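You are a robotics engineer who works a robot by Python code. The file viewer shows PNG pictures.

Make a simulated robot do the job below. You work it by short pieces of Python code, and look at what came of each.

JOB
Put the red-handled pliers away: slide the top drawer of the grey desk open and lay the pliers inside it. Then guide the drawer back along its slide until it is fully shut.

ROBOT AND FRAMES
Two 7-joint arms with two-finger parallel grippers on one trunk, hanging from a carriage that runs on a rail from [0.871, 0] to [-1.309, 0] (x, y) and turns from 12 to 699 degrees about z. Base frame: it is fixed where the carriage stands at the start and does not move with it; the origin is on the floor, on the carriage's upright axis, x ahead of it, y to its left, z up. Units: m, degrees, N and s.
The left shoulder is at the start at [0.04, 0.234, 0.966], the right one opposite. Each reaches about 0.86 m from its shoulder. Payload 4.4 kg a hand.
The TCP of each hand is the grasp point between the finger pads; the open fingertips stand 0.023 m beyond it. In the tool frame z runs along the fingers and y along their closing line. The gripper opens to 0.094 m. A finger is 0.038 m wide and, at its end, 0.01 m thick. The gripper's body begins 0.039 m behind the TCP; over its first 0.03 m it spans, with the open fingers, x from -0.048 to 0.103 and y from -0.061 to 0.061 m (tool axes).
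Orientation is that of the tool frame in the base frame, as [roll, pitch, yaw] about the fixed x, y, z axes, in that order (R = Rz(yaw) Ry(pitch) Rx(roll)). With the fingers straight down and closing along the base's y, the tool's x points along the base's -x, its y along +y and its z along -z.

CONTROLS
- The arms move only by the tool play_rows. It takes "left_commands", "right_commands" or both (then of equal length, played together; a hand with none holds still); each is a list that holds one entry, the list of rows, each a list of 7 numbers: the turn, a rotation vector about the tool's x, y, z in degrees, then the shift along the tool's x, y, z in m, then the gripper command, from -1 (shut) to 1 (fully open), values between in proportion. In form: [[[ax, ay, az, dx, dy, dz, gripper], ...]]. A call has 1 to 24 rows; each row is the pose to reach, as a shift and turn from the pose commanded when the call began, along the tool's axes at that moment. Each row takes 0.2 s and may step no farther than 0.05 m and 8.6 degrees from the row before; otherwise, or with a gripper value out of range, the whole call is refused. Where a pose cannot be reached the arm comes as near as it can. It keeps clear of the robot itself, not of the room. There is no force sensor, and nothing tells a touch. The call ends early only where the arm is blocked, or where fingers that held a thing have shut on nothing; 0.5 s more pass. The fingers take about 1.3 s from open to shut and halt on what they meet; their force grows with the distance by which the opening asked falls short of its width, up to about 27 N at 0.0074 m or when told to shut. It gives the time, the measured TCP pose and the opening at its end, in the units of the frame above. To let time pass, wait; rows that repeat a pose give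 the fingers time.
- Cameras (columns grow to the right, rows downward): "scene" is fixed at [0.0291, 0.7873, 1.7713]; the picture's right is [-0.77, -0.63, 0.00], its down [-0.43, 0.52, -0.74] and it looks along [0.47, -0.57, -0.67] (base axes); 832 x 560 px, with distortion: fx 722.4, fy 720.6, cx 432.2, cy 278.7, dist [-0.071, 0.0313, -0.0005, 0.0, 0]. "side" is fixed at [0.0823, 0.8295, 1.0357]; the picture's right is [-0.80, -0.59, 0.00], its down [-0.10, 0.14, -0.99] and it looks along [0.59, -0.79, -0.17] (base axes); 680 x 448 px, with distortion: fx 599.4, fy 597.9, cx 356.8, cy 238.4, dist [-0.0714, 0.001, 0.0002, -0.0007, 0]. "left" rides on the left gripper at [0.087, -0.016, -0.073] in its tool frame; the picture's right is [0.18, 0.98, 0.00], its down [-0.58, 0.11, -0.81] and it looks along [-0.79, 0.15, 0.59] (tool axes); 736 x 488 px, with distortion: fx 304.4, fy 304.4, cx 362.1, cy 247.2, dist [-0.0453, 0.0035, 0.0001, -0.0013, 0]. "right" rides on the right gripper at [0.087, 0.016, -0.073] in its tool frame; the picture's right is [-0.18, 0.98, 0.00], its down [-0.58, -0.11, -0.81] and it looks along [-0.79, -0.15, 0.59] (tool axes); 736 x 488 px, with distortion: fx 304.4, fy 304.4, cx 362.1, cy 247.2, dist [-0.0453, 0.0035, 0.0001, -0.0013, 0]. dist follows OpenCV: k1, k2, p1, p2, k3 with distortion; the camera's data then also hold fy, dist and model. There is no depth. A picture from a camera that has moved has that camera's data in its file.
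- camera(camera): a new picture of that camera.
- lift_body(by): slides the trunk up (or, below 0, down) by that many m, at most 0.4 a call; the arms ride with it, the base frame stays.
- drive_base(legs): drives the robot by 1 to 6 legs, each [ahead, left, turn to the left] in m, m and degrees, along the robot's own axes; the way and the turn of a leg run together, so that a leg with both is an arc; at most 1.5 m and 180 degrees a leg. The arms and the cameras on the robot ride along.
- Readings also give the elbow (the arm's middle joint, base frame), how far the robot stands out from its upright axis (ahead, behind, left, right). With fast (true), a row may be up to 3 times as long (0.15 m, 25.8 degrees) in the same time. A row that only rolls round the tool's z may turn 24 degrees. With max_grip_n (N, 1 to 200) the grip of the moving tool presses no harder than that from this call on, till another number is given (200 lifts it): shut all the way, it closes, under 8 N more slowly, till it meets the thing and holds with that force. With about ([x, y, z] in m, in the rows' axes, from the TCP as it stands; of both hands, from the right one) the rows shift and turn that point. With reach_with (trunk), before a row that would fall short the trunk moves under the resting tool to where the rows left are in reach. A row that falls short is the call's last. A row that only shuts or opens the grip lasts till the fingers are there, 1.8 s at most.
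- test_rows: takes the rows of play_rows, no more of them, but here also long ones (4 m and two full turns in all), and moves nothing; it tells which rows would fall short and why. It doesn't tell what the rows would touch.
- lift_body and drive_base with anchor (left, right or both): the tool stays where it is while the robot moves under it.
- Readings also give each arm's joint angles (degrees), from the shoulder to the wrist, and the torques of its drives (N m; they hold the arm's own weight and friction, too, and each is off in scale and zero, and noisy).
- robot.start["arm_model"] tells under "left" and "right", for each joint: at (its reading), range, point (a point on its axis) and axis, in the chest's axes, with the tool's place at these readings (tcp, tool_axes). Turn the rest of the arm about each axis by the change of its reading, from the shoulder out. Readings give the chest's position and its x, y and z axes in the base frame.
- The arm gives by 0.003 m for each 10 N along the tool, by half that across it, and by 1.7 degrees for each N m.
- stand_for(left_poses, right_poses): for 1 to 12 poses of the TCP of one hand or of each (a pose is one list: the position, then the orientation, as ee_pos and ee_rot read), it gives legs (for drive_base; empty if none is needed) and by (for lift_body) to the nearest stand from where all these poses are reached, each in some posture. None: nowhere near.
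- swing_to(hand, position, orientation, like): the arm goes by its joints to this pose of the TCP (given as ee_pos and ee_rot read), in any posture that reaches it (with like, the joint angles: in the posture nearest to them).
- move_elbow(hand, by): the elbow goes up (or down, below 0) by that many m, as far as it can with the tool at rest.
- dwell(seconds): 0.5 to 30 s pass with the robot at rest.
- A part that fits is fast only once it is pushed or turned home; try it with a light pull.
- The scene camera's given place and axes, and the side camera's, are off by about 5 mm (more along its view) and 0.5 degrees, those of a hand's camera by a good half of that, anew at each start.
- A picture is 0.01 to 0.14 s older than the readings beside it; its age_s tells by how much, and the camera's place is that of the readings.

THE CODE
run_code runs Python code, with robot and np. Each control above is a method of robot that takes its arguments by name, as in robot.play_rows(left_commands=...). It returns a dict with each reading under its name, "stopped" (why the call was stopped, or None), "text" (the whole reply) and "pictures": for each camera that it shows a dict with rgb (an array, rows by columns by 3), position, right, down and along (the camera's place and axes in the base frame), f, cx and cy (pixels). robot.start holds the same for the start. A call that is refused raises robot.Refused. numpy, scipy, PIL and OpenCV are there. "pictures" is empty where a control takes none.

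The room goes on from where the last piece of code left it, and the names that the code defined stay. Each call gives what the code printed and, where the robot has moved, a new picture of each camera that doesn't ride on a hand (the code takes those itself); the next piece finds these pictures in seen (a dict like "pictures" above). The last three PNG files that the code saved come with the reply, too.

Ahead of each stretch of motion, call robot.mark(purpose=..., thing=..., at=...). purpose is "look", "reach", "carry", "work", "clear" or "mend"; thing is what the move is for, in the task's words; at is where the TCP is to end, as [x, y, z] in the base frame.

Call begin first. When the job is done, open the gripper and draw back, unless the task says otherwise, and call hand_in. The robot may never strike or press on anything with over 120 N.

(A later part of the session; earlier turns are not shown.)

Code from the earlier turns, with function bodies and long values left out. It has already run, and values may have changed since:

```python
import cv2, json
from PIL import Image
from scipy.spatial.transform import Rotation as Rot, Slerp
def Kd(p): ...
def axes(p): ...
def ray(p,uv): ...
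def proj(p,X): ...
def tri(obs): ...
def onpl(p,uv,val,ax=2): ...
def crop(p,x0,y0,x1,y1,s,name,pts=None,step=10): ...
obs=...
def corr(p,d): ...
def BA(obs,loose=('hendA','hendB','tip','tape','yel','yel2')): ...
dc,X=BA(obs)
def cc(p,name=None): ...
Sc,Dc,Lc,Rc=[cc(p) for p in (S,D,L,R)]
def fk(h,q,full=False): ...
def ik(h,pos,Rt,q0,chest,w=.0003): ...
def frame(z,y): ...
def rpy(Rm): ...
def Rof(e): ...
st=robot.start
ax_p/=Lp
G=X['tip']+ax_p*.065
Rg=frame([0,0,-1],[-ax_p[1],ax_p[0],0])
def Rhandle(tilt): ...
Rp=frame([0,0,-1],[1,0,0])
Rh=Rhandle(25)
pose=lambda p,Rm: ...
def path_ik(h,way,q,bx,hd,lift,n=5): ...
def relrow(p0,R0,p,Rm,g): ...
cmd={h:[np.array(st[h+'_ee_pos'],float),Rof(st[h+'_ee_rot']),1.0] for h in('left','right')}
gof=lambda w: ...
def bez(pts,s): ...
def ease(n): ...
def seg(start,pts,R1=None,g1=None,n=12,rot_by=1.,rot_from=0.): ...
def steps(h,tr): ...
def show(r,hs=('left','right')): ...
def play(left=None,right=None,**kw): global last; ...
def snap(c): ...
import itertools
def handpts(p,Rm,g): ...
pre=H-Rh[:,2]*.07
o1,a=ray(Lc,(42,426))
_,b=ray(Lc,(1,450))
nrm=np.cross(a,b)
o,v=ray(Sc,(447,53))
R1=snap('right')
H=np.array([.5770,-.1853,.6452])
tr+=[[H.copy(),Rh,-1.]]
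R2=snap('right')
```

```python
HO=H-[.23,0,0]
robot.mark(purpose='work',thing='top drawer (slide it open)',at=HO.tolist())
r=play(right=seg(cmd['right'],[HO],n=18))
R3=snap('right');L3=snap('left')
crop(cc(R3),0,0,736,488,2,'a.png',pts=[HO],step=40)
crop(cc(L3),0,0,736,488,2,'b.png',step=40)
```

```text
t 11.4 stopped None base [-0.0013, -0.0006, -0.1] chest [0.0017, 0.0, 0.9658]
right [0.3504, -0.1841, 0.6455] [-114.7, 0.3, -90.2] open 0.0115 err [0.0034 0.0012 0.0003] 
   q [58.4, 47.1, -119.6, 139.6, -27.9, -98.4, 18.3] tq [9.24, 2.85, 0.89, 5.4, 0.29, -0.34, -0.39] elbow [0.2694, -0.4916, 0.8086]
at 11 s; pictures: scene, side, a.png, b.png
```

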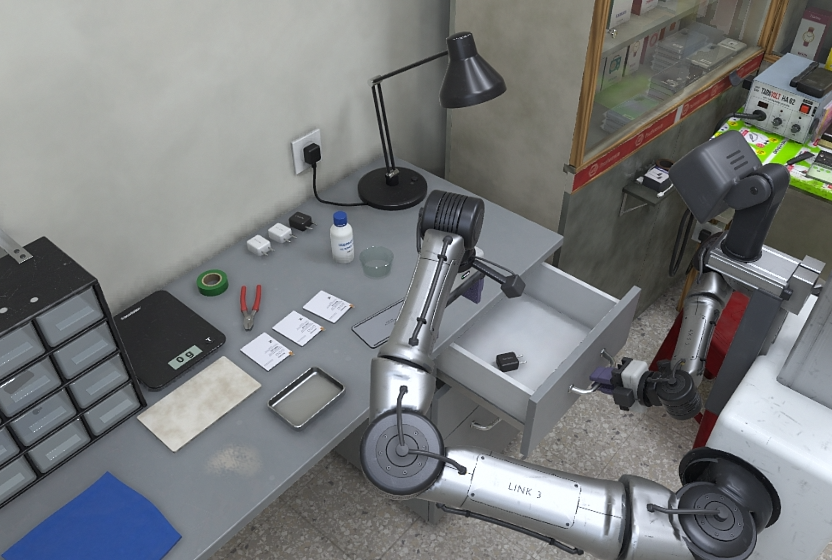

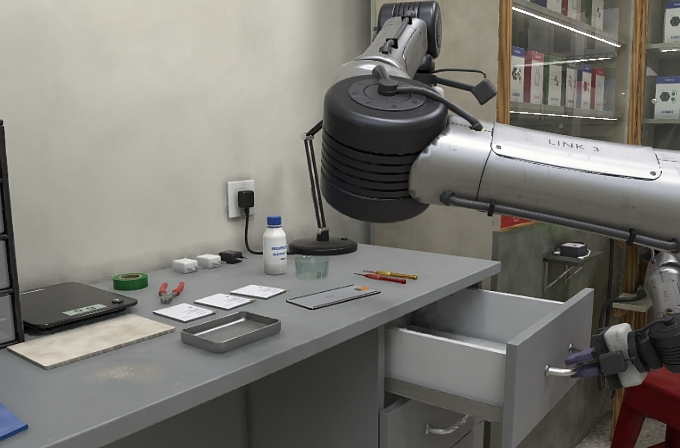

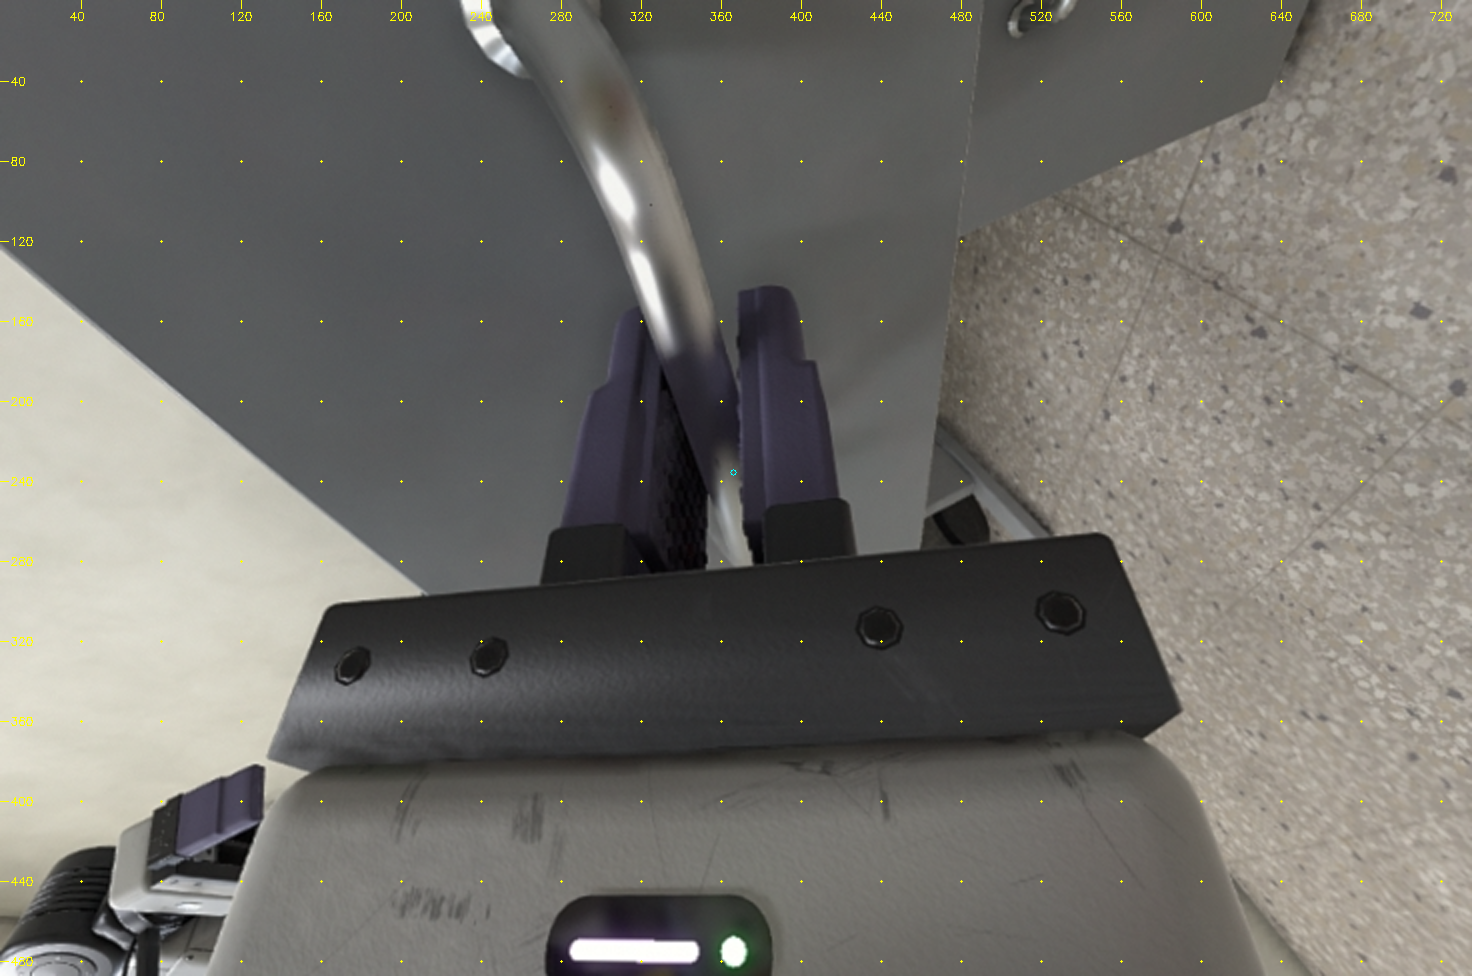

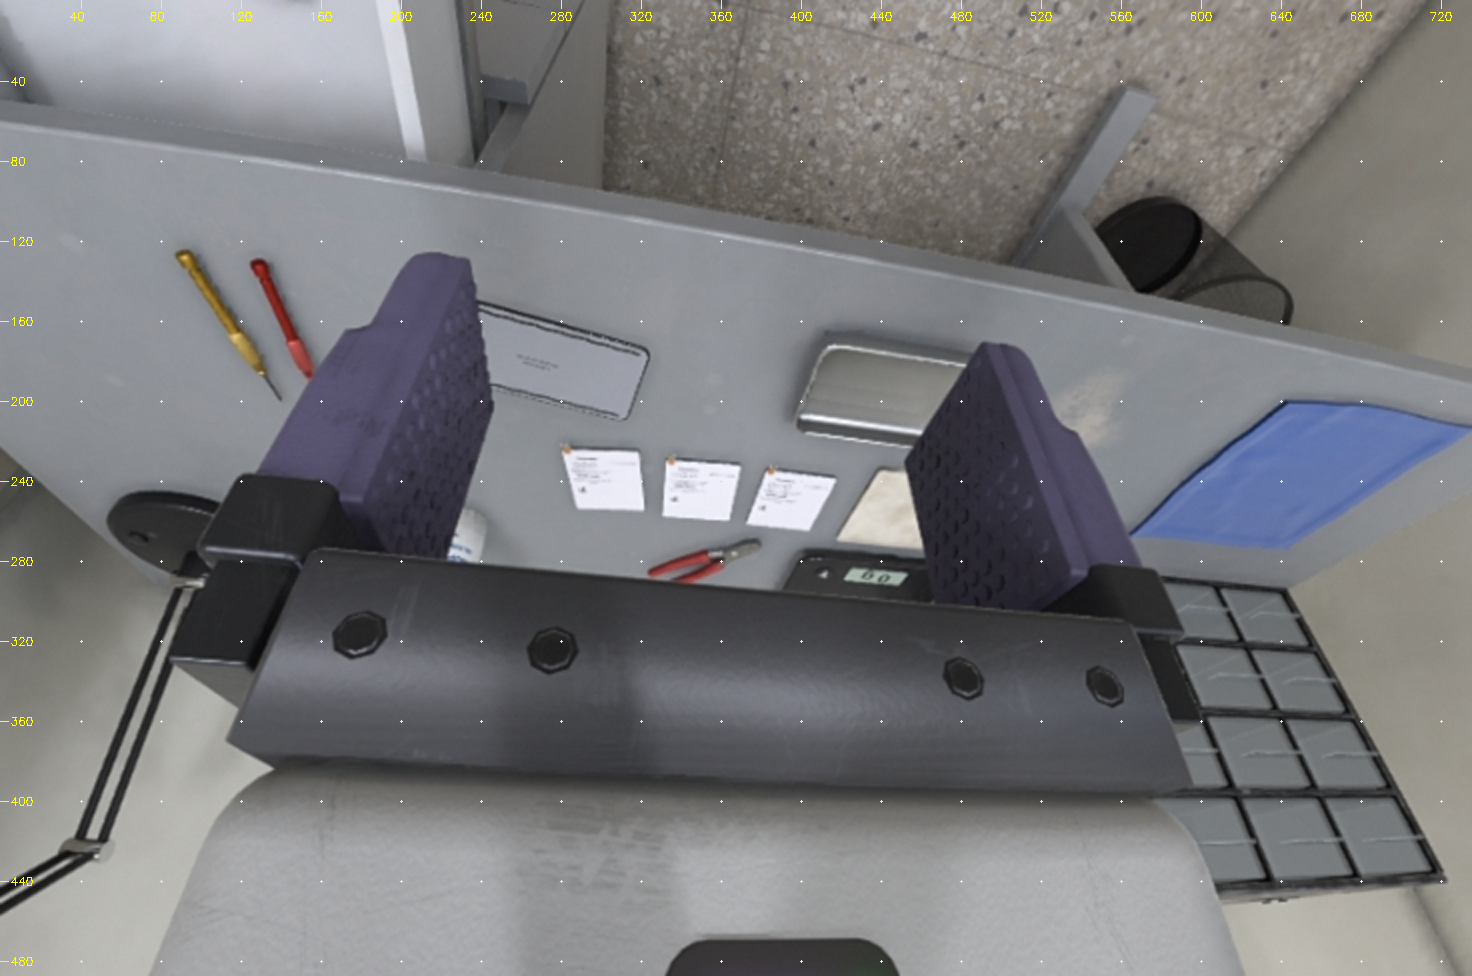

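```python
S3=cc(snap('scene'));D3=cc(snap('side'))
def avg(c,n=6):
    ps=[snap(c) for _ in range(n)];p=ps[0];p['rgb']=np.mean([q['rgb'] for q in ps],0).round().astype(np.uint8);return p
S3=cc(avg('scene'));D3=cc(avg('side'))
crop(S3,430,245,655,465,5,'a.png')
crop(D3,370,270,610,448,5,'b.png')
```

```text
at 11 s; pictures: a.png, b.png
```

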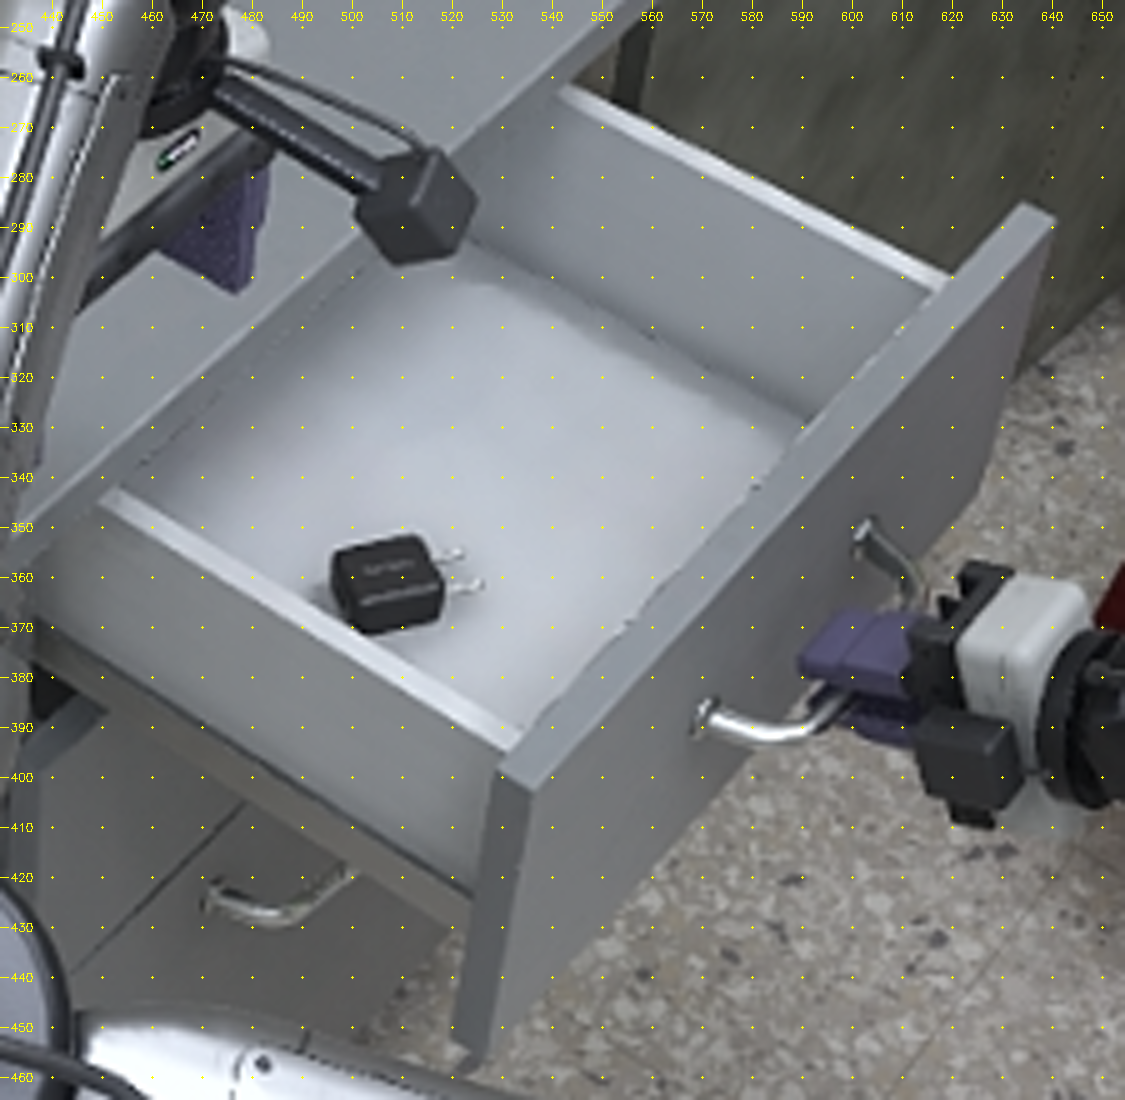

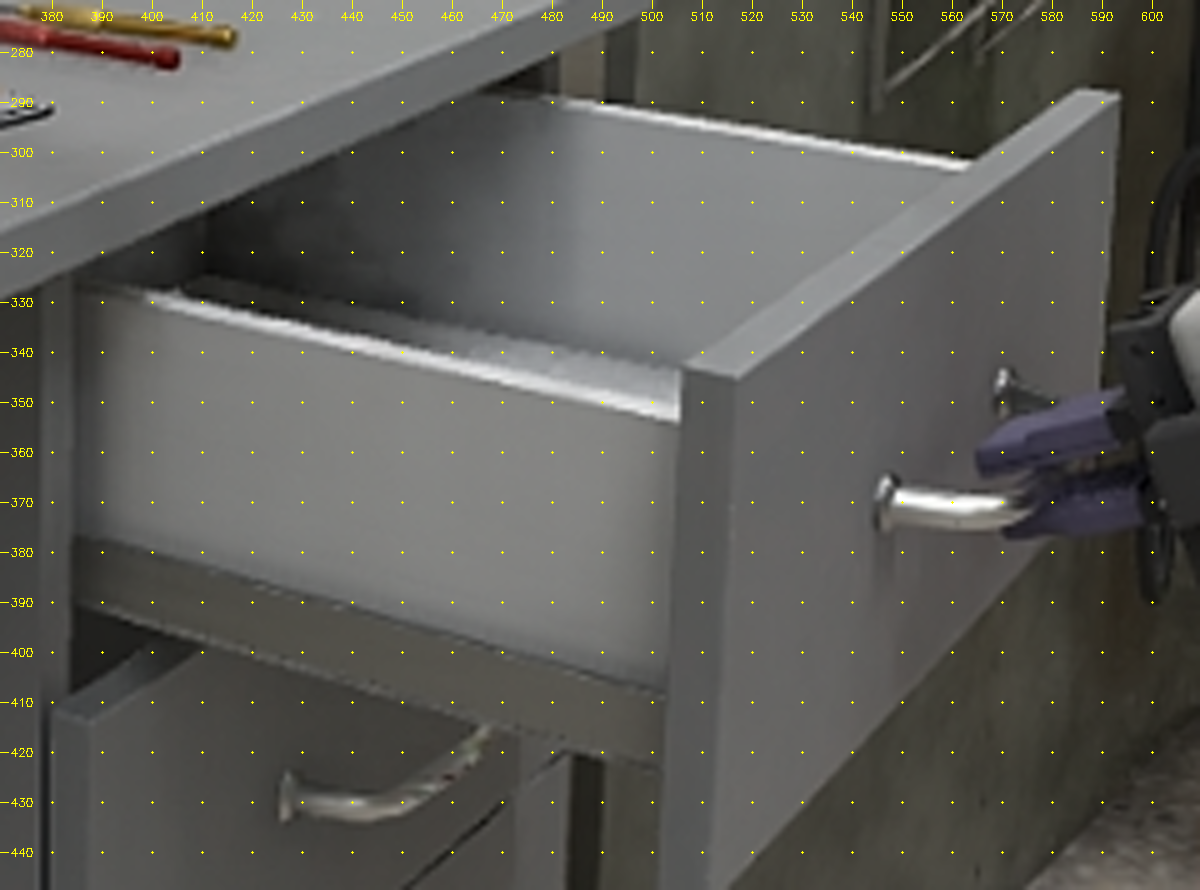

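```python
for k,a,b in [('front top L out',(536.5,402.5),(517.3,345)),('front top L in',(529,398),(506,342.8)),('front top R out',(641,288.5),(593.5,288.5)),('front top R in',(634.3,285),(585,287.3)),('footL',(570,388),(546.3,370)),('footR',(602.7,352),(570.3,348.3))]:
    print(k,*tri([(S3,a),(D3,b)]))
def xline(o):  # line along x seen in two cameras -> y,z
    A=[];b=[]
    for p,uv in o:
        c,v=ray(p,uv);n=np.cross(v,[1,0,0]);A.append(n[1:]);b.append(n@c)
    return np.linalg.lstsq(np.array(A),np.array(b),rcond=None)[0]
print('far wall top inner',xline([(S3,(580,284.2)),(D3,(520,297.2))]))
print('far floor line',xline([(S3,(560,311.7)),(D3,(480,337.3))]))
print('near wall top outer',xline([(S3,(490,370)),(D3,(460,344))]))
print('near wall top inner',xline([(S3,(490,364.2)),(D3,(460,340.2))]))
print('near rail bottom',xline([(S3,(490,411.5)),(D3,(450,408.6))]))
L3c=cc(L3)
for z in (.6,.62,.63):
    print(z,'charger top',[onpl(S3,uv,z).round(3) for uv in [(496,355.5),(512.5,351.5),(518,361.5),(501,365.5),(526,361.5),(522,355.5)]])
print('left cam dark',onpl(L3c,(5,45),.6),onpl(L3c,(0,30),.6))
crop(L3c,0,0,120,80,8,'a.png')
```

```text
front top L out [0.391  0.0175 0.73  ] [array([0.3, 0.1]), array([-0.4, -0.1])]
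front top L in [0.408  0.0176 0.7298] [array([ 0., -0.]), array([0., 0.])]
front top R out [ 0.3899 -0.3875  0.7305] [array([0., 0.]), array([-0.1,  0. ])]
front top R in [ 0.4069 -0.3884  0.7302] [array([-0.1, -0.1]), array([0.1, 0. ])]
footL [ 0.3896 -0.1196  0.6452] [array([0.2, 0.1]), array([-0.3, -0.1])]
footR [ 0.3886 -0.2492  0.6449] [array([ 0., -0.]), array([-0.,  0.])]
far wall top inner [-0.3457  0.6995]
far floor line [-0.3427  0.5944]
near wall top outer [-0.0131  0.6998]
near wall top inner [-0.0235  0.7022]
near rail bottom [-0.0082  0.5848]
0.6 charger top [array([ 0.577, -0.13 ,  0.6  ]), array([ 0.556, -0.163,  0.6  ]), array([ 0.53 , -0.146,  0.6  ]), array([ 0.552, -0.113,  0.6  ]), array([ 0.517, -0.158,  0.6  ]), array([ 0.534, -0.166,  0.6  ])]
0.62 charger top [array([ 0.567, -0.114,  0.62 ]), array([ 0.547, -0.146,  0.62 ]), array([ 0.522, -0.13 ,  0.62 ]), array([ 0.543, -0.098,  0.62 ]), array([ 0.509, -0.141,  0.62 ]), array([ 0.525, -0.15 ,  0.62 ])]
0.63 charger top [array([ 0.563, -0.106,  0.63 ]), array([ 0.543, -0.138,  0.63 ]), array([ 0.517, -0.122,  0.63 ]), array([ 0.538, -0.09 ,  0.63 ]), array([ 0.504, -0.133,  0.63 ]), array([ 0.521, -0.142,  0.63 ])]
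left cam dark [ 0.6658 -0.3469  0.6   ] [ 0.6452 -0.3404  0.6   ]
at 11 s; pictures: a.png
```

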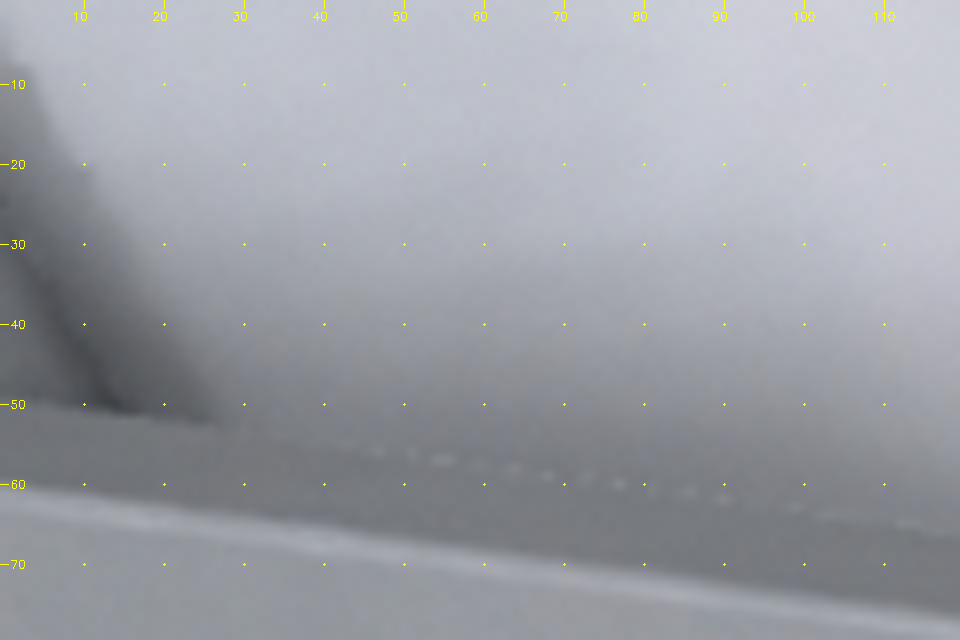

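```python
PL=np.array([.508,-.243,.62])
for bx,hd,lift in [(.22,-15,.15),(.19,-22,.15),(.185,-25,.13),(.16,-30,.12)]:
    print('---',bx,hd,lift,'left rides to',(Rot.from_euler('z',hd,degrees=True).apply(cmd['left'][0])+[bx,0,0]).round(3))
    q=np.array(last['right_joint angles'])
    for s in np.linspace(0,1,5): q,e,_=ik('right',HO,Rh,q,np.array([0,0,.966+lift*s]))
    for s in np.linspace(0,1,6):
        Rb=Rot.from_euler('z',hd*s,degrees=True).as_matrix();c=np.array([bx*s,0,.966+lift]);q,e,_=ik('right',Rb.T@(HO-c),Rb.T@Rh,q,np.zeros(3))
    print('R',round(e,4),q.round(0),(Rb@fk('right',q,1)[2][3]+c).round(2))
    for o in path_ik('left',[(G,Rg),(G+[-.03,0,.1],Rg),(PL+[0,0,.22],Rp),(PL,Rp)],np.array(st['left_joint angles']),bx,hd,lift): print('L',*o)
```

```text
--- 0.22 -15 0.15 left rides to [0.742 0.014 1.006]
R 0.0 [  35.   35. -137.  120.  -56. -101.   25.] [ 0.31 -0.47  0.84]
L 0.0 [ 70.  38. -80.  53.  79. -79. -13.] [0.66 0.34 1.02]
L 0.0 [ 77.  47. -78.  71.  81. -89.  -4.] [0.65 0.39 1.06]
L 0.0 [ 70.  -6. -91.  98.  70. -94.  28.] [0.64 0.06 0.99]
L 0.0 [  53.   -9. -105.   74.   56.  -74.   17.] [0.58 0.06 0.89]
--- 0.19 -22 0.15 left rides to [ 0.71  -0.049  1.006]
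R 0.0 [  41.   32. -135.  119.  -52.  -92.   23.] [ 0.26 -0.48  0.85]
L 0.0 [ 69.  45. -78.  51.  81. -78. -15.] [0.66 0.33 1.02]
L 0.0 [ 75.  55. -77.  70.  82. -88.  -6.] [0.64 0.38 1.06]
L 0.0 [ 70.   3. -89. 100.  71. -94.  29.] [0.64 0.06 0.99]
L 0.0 [  54.   -1. -101.   77.   56.  -73.   18.] [0.58 0.06 0.89]
--- 0.185 -25 0.13 left rides to [ 0.702 -0.077  1.006]
R 0.0 [  44.   32. -135.  123.  -50.  -90.   20.] [ 0.24 -0.48  0.84]
L 0.0 [ 69.  51. -78.  56.  82. -80. -14.] [0.66 0.34 1.01]
L 0.0 [ 76.  59. -76.  72.  83. -90.  -6.] [0.64 0.38 1.05]
L 0.0 [ 72.   6. -87. 103.  73. -95.  31.] [0.65 0.05 0.98]
L 0.0 [  56.    3. -100.   82.   57.  -75.   21.] [0.6  0.06 0.88]
--- 0.16 -30 0.12 left rides to [ 0.668 -0.121  1.006]
R 0.0 [  49.   29. -133.  123.  -45.  -84.   18.] [ 0.2  -0.48  0.85]
L 0.0 [ 69.  56. -77.  53.  83. -80. -16.] [0.65 0.33 1.01]
L 0.0 [ 76.  64. -75.  69.  84. -90.  -8.] [0.64 0.37 1.05]
L 0.0 [ 73.  13. -85. 105.  74. -95.  31.] [0.65 0.05 0.98]
L 0.0 [ 57.  10. -97.  85.  58. -76.  22.] [0.6  0.06 0.88]
at 11 s; pictures: none, as the robot has not moved
```

```python
robot.mark(purpose='reach',thing='red-handled pliers',at=G.tolist())
last=r=robot.lift_body(by=.16,anchor='both');show(r);print(r['text'][:300])
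```

```text
t 14.2 stopped None base [-0.0013, -0.0006, -0.1] chest [0.0002, -0.0003, 1.1238]
left [0.5015, 0.149, 1.005] [-180.0, 0.0, -180.0] open 0.0939 err [ 0.0007 -0.0001 -0.001 ] 
   q [83.7, 36.7, -74.6, 106.5, 88.4, -102.6, 68.9] tq [21.58, 0.84, 8.44, 1.22, 0.11, 0.06, -0.01] elbow [0.3578, 0.438, 1.0948]
right [0.3503, -0.1842, 0.6456] [-114.6, 0.3, -90.0] open 0.0115 err [0.0033 0.0011 0.0004] 
   q [46.6, 38.8, -123.1, 112.3, -36.5, -89.1, 33.0] tq [9.43, 4.22, -0.01, 4.41, 0.32, -0.18, -0.43] elbow [0.251, -0.4462, 0.8982]
time_s: 14.2
left_ee_pos: [0.5015, 0.149, 1.005]
left_ee_rot: [-180.0, 0.0, -180.0]
left_opening: 0.0939
left_joint angles: [83.7, 36.7, -74.6, 106.5, 88.4, -102.6, 68.9]
left_joint torques: [21.58, 0.84, 8.44, 1.22, 0.11, 0.06, -0.01]
left_elbow: [0.3578, 0.438, 1.0948]
right_ee_pos: [0.3503, -0.18
at 14 s; pictures: scene, side
```

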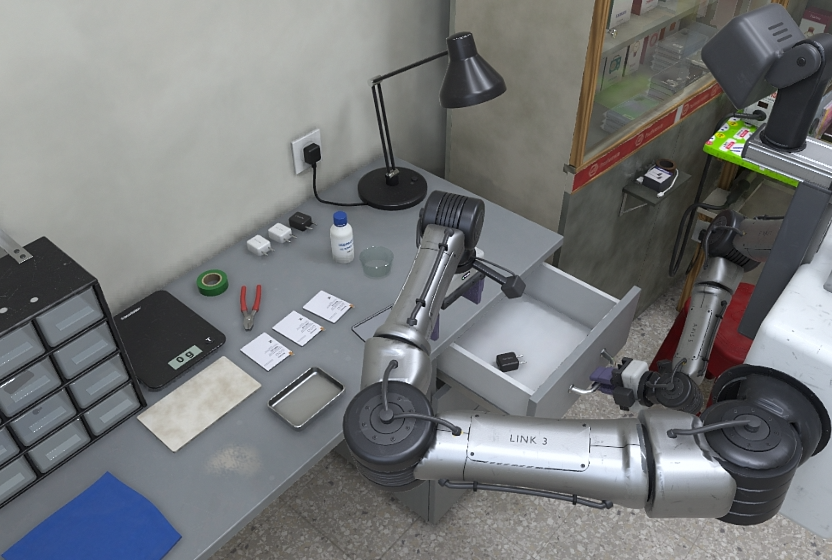

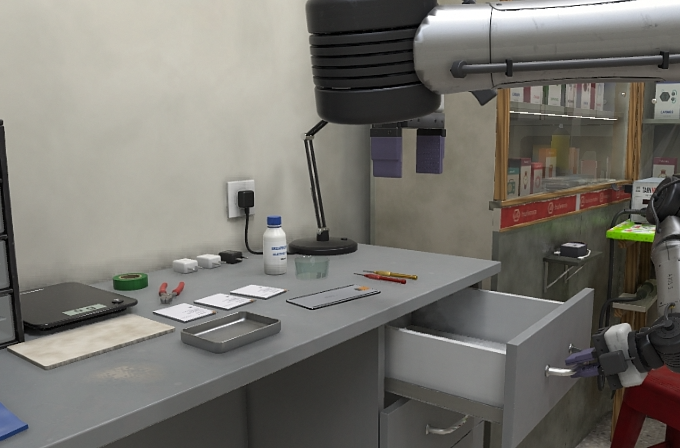

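```python
a=np.radians(11)
last=r=robot.drive_base(legs=[[.195*np.cos(a),.195*np.sin(a),-22]],anchor='right');show(r);print(r['text'][-500:])
L4=snap('left');crop(cc(L4),0,0,736,488,2,'a.png',pts=[X['rivet'],X['tip'],X['hendA'],X['hendB'],X['m1'],X['m2'],X['m3']],step=40)
```

```text
t 18.7 stopped None base [0.1949, 0.0004, -21.7] chest [0.1937, 0.0004, 1.1255]
left [0.7147, -0.0469, 1.0071] [180.0, 0.1, 158.5] open 0.0939 err [ 0.2139 -0.196   0.0011] 
   q [83.6, 36.7, -74.6, 106.3, 88.2, -102.5, 68.8] tq [20.57, 0.46, 7.92, 1.2, 0.01, 0.19, 0.0] elbow [0.6854, 0.2726, 1.1008]
right [0.3482, -0.1856, 0.6453] [-114.7, 0.6, -89.9] open 0.0115 err [ 0.0012 -0.0003  0.0001] 
   q [40.1, 32.1, -135.4, 117.5, -52.6, -91.5, 24.6] tq [6.49, 3.02, -1.29, 4.73, 0.3, -0.05, -0.36] elbow [0.2567, -0.4726, 0.8575]
0.6453]
right_ee_rot: [-114.7, 0.6, -89.9]
right_opening: 0.0115
right_joint angles: [40.1, 32.1, -135.4, 117.5, -52.6, -91.5, 24.6]
right_joint torques: [6.49, 3.02, -1.29, 4.73, 0.3, -0.05, -0.36]
right_elbow: [0.2567, -0.4726, 0.8575]
trunk travel left (down, up): [-0.263, 0.507]
robot x, y, heading: [0.1949, 0.0004, -21.7]
stands out: [0.552, 0.094, 0.507, 0.495]
chest position: [0.1937, 0.0004, 1.1255]
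chest axes: [[0.9295, -0.3687, 0.0005], [0.3687, 0.9295, 0.0001], [-0.0005, 0.0001, 1.0]]
at 19 s; pictures: scene, side, a.png
```

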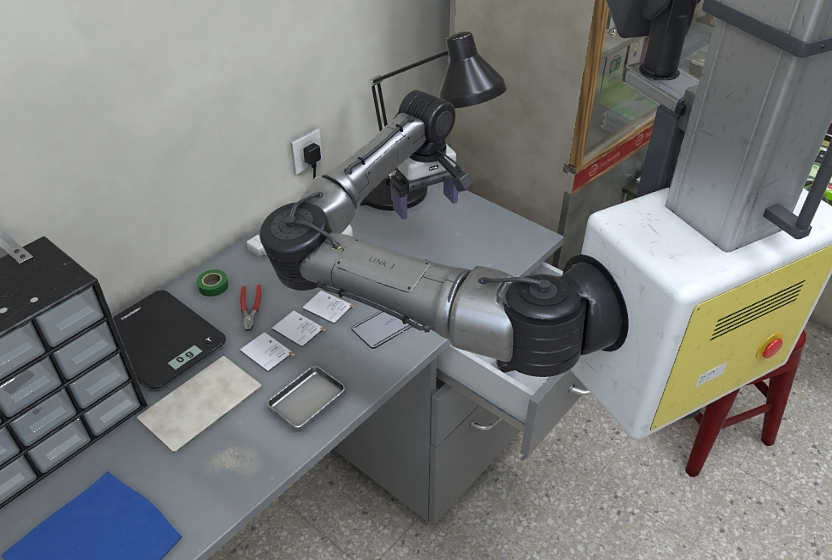

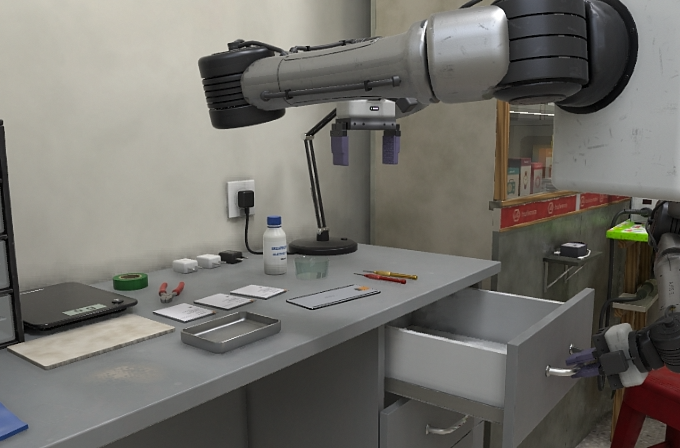

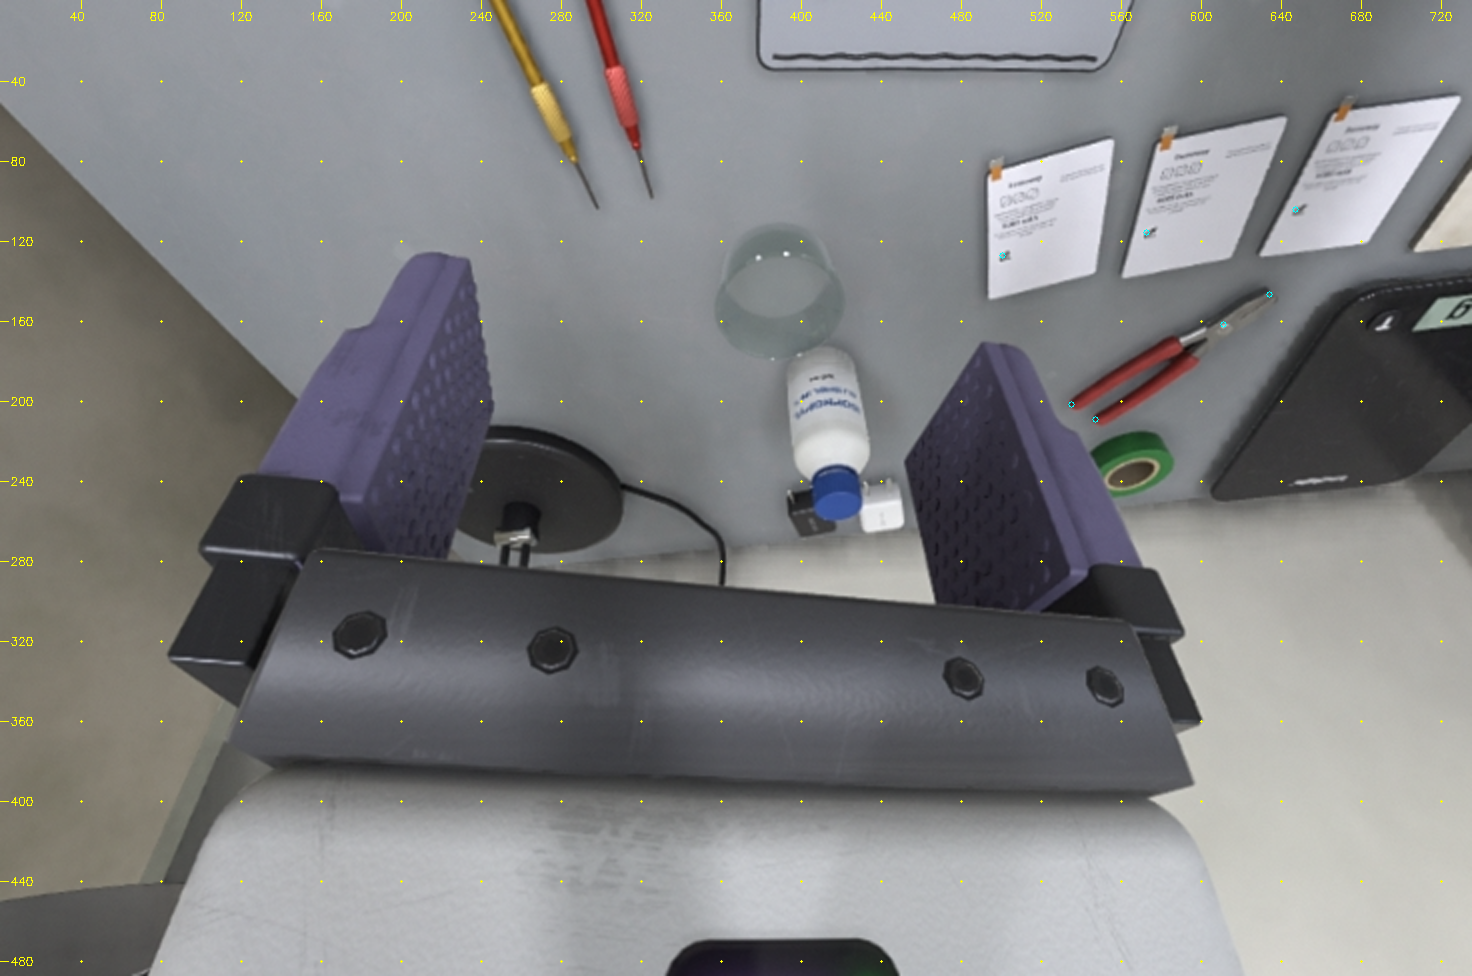

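```python
cmd['left']=[np.array(r['left_ee_pos'],float),Rof(r['left_ee_rot']),1.]
preG=G+[0,0,.05]
tr=seg(cmd['left'],[[.88,.16,.95],preG],Rg,gof(.066),n=16)
print(steps('left',tr))
t=robot.test_rows(left_commands=[[relrow(cmd['left'][0],cmd['left'][1],*w) for w in tr+[[G+ax_p*.01,Rg,0]]]])['text'];print(t)
if 'every row is in reach' in t:
    r=play(left=tr)
    L5=avg('left',4);crop(cc(L5),0,0,736,488,2,'a.png',pts=[X['rivet'],X['tip'],X['hendA'],X['hendB'],X['card'],X['card2']],step=40)
    crop(cc(L5),270,0,470,220,5,'b.png',pts=[X['rivet'],X['tip'],X['hendA'],X['hendB'],X['card'],X['card2']],step=10)
```

```text
(np.float64(0.04048144447342884), np.float64(2.0551609533913098))
every row is in reach
t 22.5 stopped None base [0.1949, 0.0003, -21.7] chest [0.1933, 0.0002, 1.1258]
left [0.952, 0.2117, 0.8332] [-179.8, -0.3, 137.2] open 0.0652 err [ 0.0003 -0.0008 -0.0018] 
   q [72.0, 47.2, -78.1, 55.2, 81.0, -82.2, -13.8] tq [22.41, 3.41, 6.53, 1.46, 0.09, 0.17, -0.02] elbow [0.6549, 0.3418, 1.0473]
at 22 s; pictures: scene, side, a.png, b.png
```

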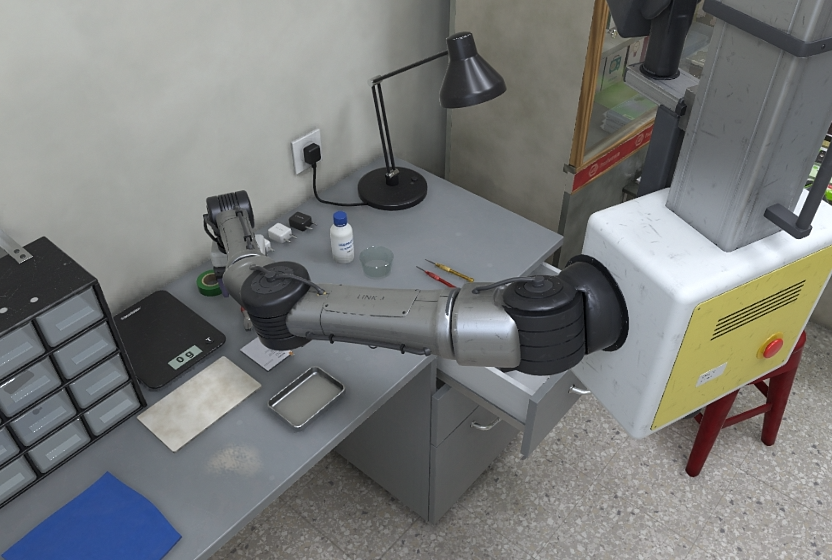

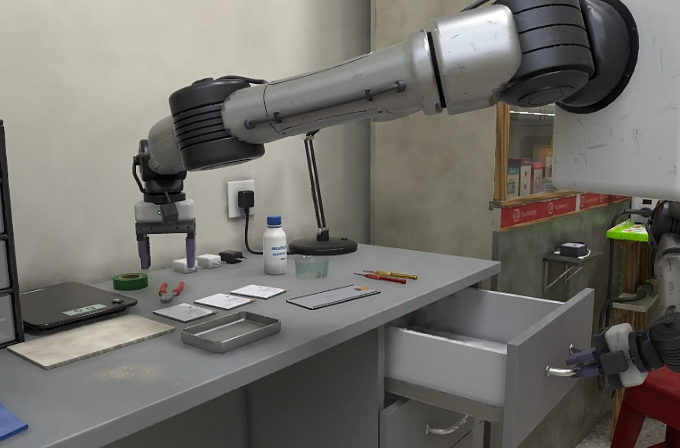

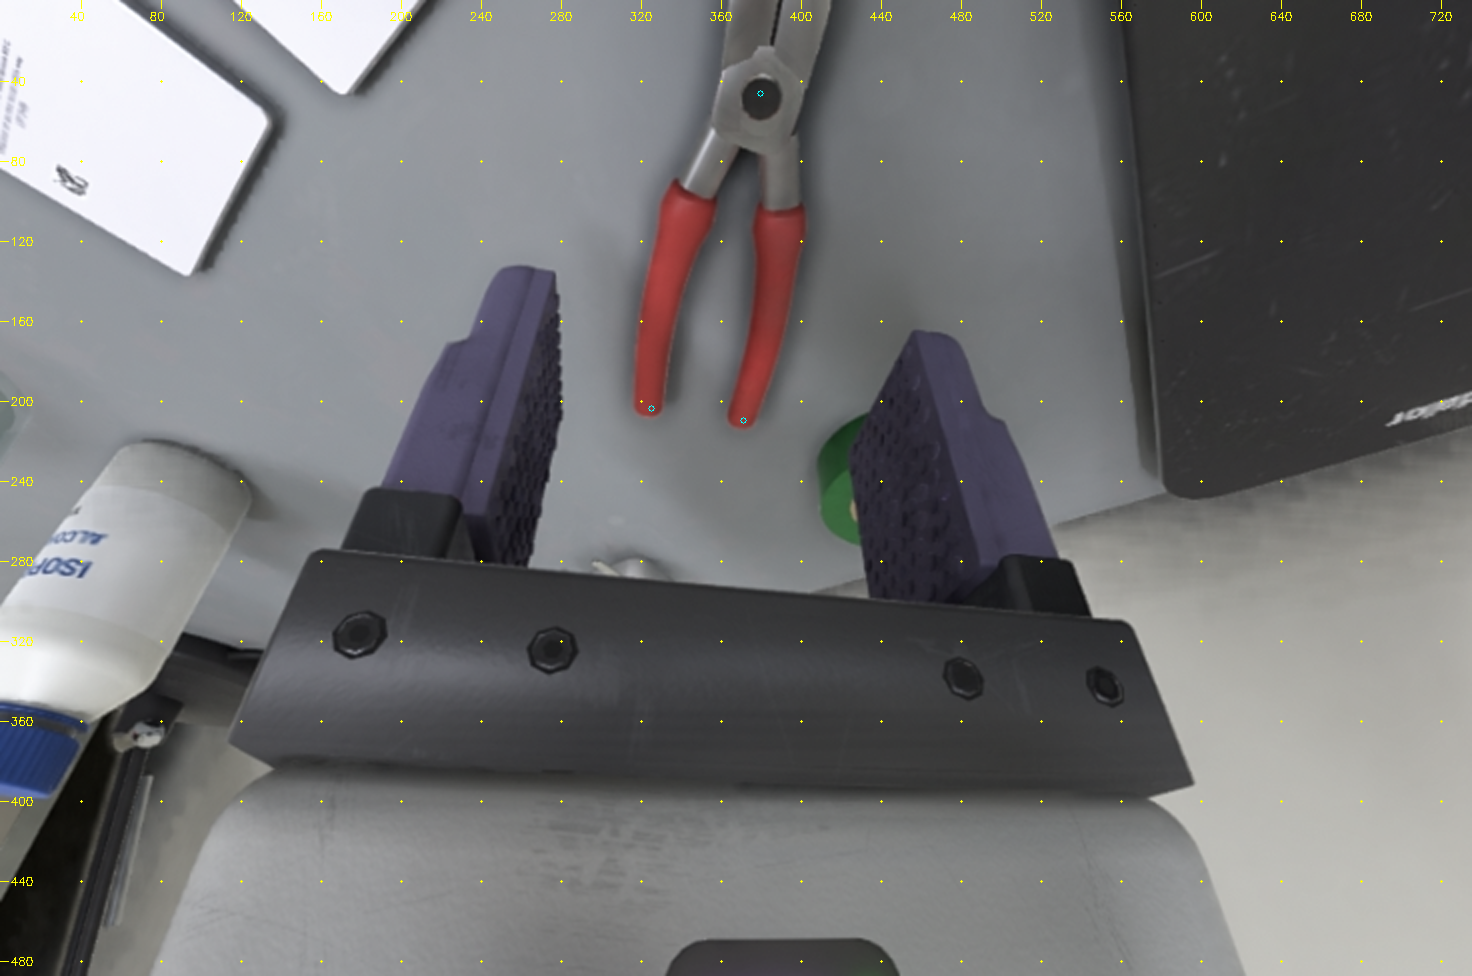

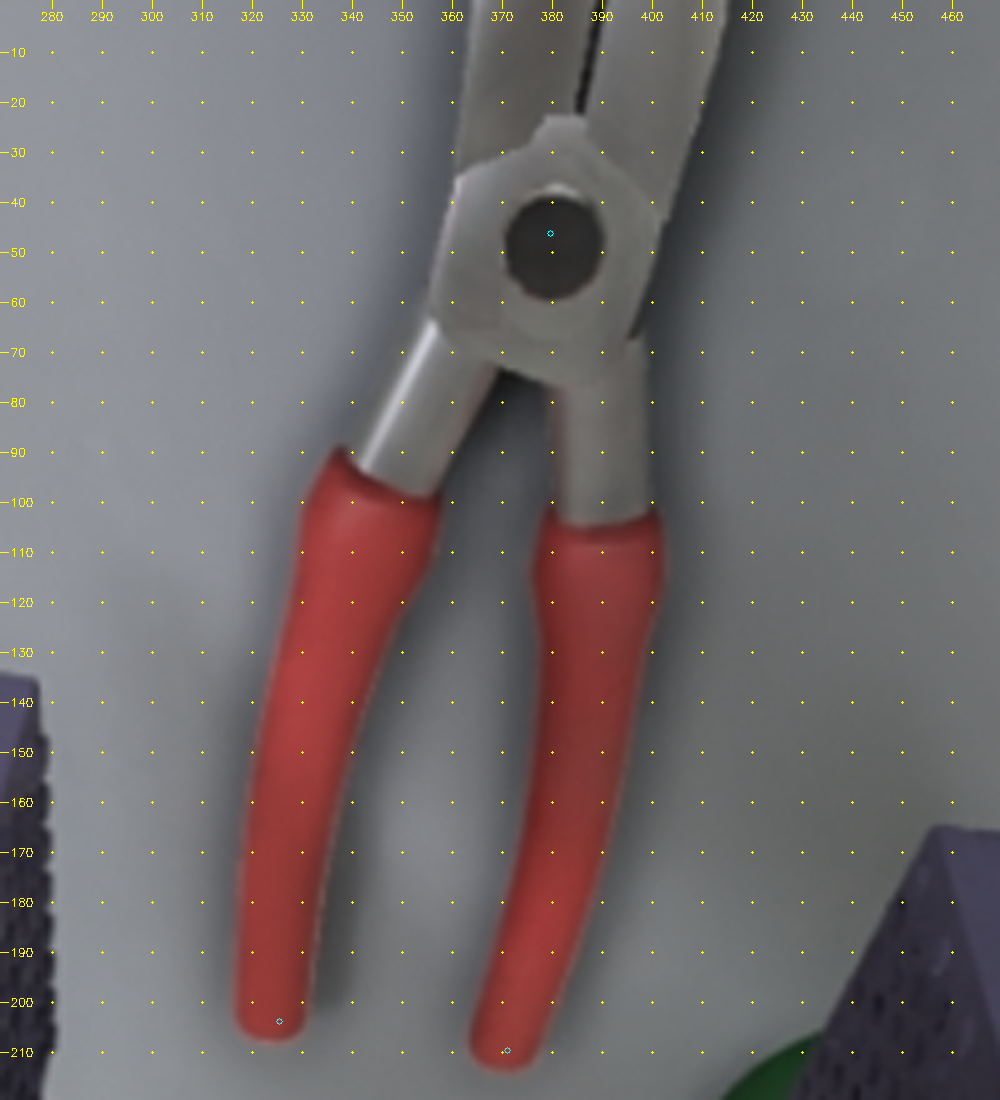

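```python
print(proj(cc(L5),[X['card'],X['card2'],X['c2a'],X['m2']]))
obs2={k:list(v) for k,v in obs.items()}
obs2['rivet']+=[(L5,(380.3,48.5)),(L4,(611.5,161.3))]
obs2['card']+=[(L5,(172,48)),(L4,(629,127.2))]
obs2['card2']+=[(L5,(135.5,60.5)),(L4,(615.5,128))]
obs2['c2a']+=[(L5,(94,138)),(L4,(560.5,137.8))]
obs2['m2']+=[(L5,(35.3,89.8)),(L4,(574.3,115.8))]
obs2['m1']+=[(L4,(501.5,127.3))];obs2['m3']+=[(L4,(649.3,104.2))]
obs2['c1a']+=[(L4,(494,148.8))];obs2['c1b']+=[(L4,(547.3,136))];obs2['c1c']+=[(L4,(556.3,69))]
obs2['yel2']+=[(L4,(268.7,42.8))]
obs2['footL']+=[(R1,(352.5,173))];obs2['f2L']+=[(R1,(537,90)),(R2,(576.5,137.3))]
dc2,X2=BA(obs2,loose=('hendA','hendB','tip','tape','yel','yel2','rivet'))
L5c=corr(L5,dc2['left'])
# rectified top view of pliers
zt=X2['rivet'][2]-.004
u=np.arange(-.01,.15,.00015);v=np.arange(-.05,.05,.00015);ny=np.array([-ax_p[1],ax_p[0],0])
U,V=np.meshgrid(u,v);O=np.r_[X['tip'][:2],zt]
pts=O+U.reshape(-1,1)*ax_p+V.reshape(-1,1)*ny
m=proj(L5c,pts).reshape(*U.shape,2).astype(np.float32)
im=cv2.remap(L5['rgb'],m[...,0],m[...,1],cv2.INTER_CUBIC)
for a in np.arange(0,.15,.01):
    for b in np.arange(-.04,.05,.01): cv2.circle(im,(int((a+.01)/.00015),int((b+.05)/.00015)),2,(255,255,0),-1)
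    cv2.putText(im,str(round(a*1000)),(int((a+.01)/.00015)-10,20),0,.5,(255,255,0),1)
Image.fromarray(im).save('a.png')
D5=corr(avg('side'),dc2['side']);crop(D5,110,200,230,320,8,'b.png',pts=[np.array(last['left_ee_pos'])+Rof(last['left_ee_rot'])@np.array([.019*a,.0326*b,.023]) for a in(1,-1) for b in (1,-1)])
```

```text
[[311.8935 -97.4301]
 [269.3039 -67.8642]
 [173.8127  50.7374]
 [118.3167 -28.1925]]
rms 5.2979470102890955
scene [1.1065 2.468  0.7455] [ 0.0154 -0.0171  0.0898]
side [0.5356 2.1284 0.8802] [ 0.0193 -0.0315  0.0888]
left [-0.9063 -2.9567  0.5951] [-0.0351 -0.0024 -0.0245]
right [-0.5096 -2.3972  0.3989] [-0.0267  0.0131 -0.0394]
rivet [0.9066 0.1934 0.7857] [0.0045 0.0045 0.0046]
hendA [0.935  0.0879 0.8113] [0.0029 0.0021 0.0024]
hendB [0.9548 0.1079 0.8107] [0.003  0.0023 0.0026]
tip [0.8612 0.1812 0.8135] [0.0025 0.0022 0.0024]
footL [ 0.5879 -0.163   0.6909] [0.0011 0.0013 0.002 ]
footR [ 0.5835 -0.2856  0.6913] [0.001  0.0012 0.002 ]
corner [ 0.5622 -0.4294  0.7985] [0.0013 0.0019 0.0023]
tape [1.0069 0.1399 0.8239] [0.0033 0.0024 0.0026]
card [0.8355 0.1624 0.8096] [0.002  0.0018 0.002 ]
card2 [0.8304 0.148  0.8106] [0.0019 0.0019 0.002 ]
c1a [0.8343 0.0233 0.8094] [0.0018 0.0016 0.0019]
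c1b [0.8285 0.0792 0.8094] [0.0019 0.0018 0.0019]
c1c [0.7557 0.0719 0.8089] [0.0017 0.0018 0.0019]
c2a [0.8344 0.0947 0.8088] [0.0018 0.0018 0.0019]
c2c [0.7588 0.1482 0.8086] [0.0018 0.0019 0.0019]
c3b [0.8381 0.2223 0.8091] [0.0021 0.0021 0.0019]
c3c [0.7629 0.2255 0.8088] [0.0019 0.0022 0.0019]
m1 [0.8077 0.029  0.8093] [0.0018 0.0017 0.0019]
m2 [0.8105 0.102  0.8087] [0.0018 0.0018 0.0019]
m3 [0.811  0.1747 0.8087] [0.0019 0.002  0.002 ]
pad [0.7484 0.2537 0.808 ] [0.0019 0.0022 0.0021]
yel [ 0.6254 -0.1796  0.808 ] [0.0016 0.0017 0.0021]
yel2 [ 0.6798 -0.1749  0.8089] [0.0017 0.0017 0.0023]
f2L [ 0.5889 -0.1632  0.5309] [0.0011 0.0014 0.0024]
f2R [ 0.5832 -0.2857  0.5306] [0.0012 0.0013 0.0024]
at 22 s; pictures: a.png, b.png
```

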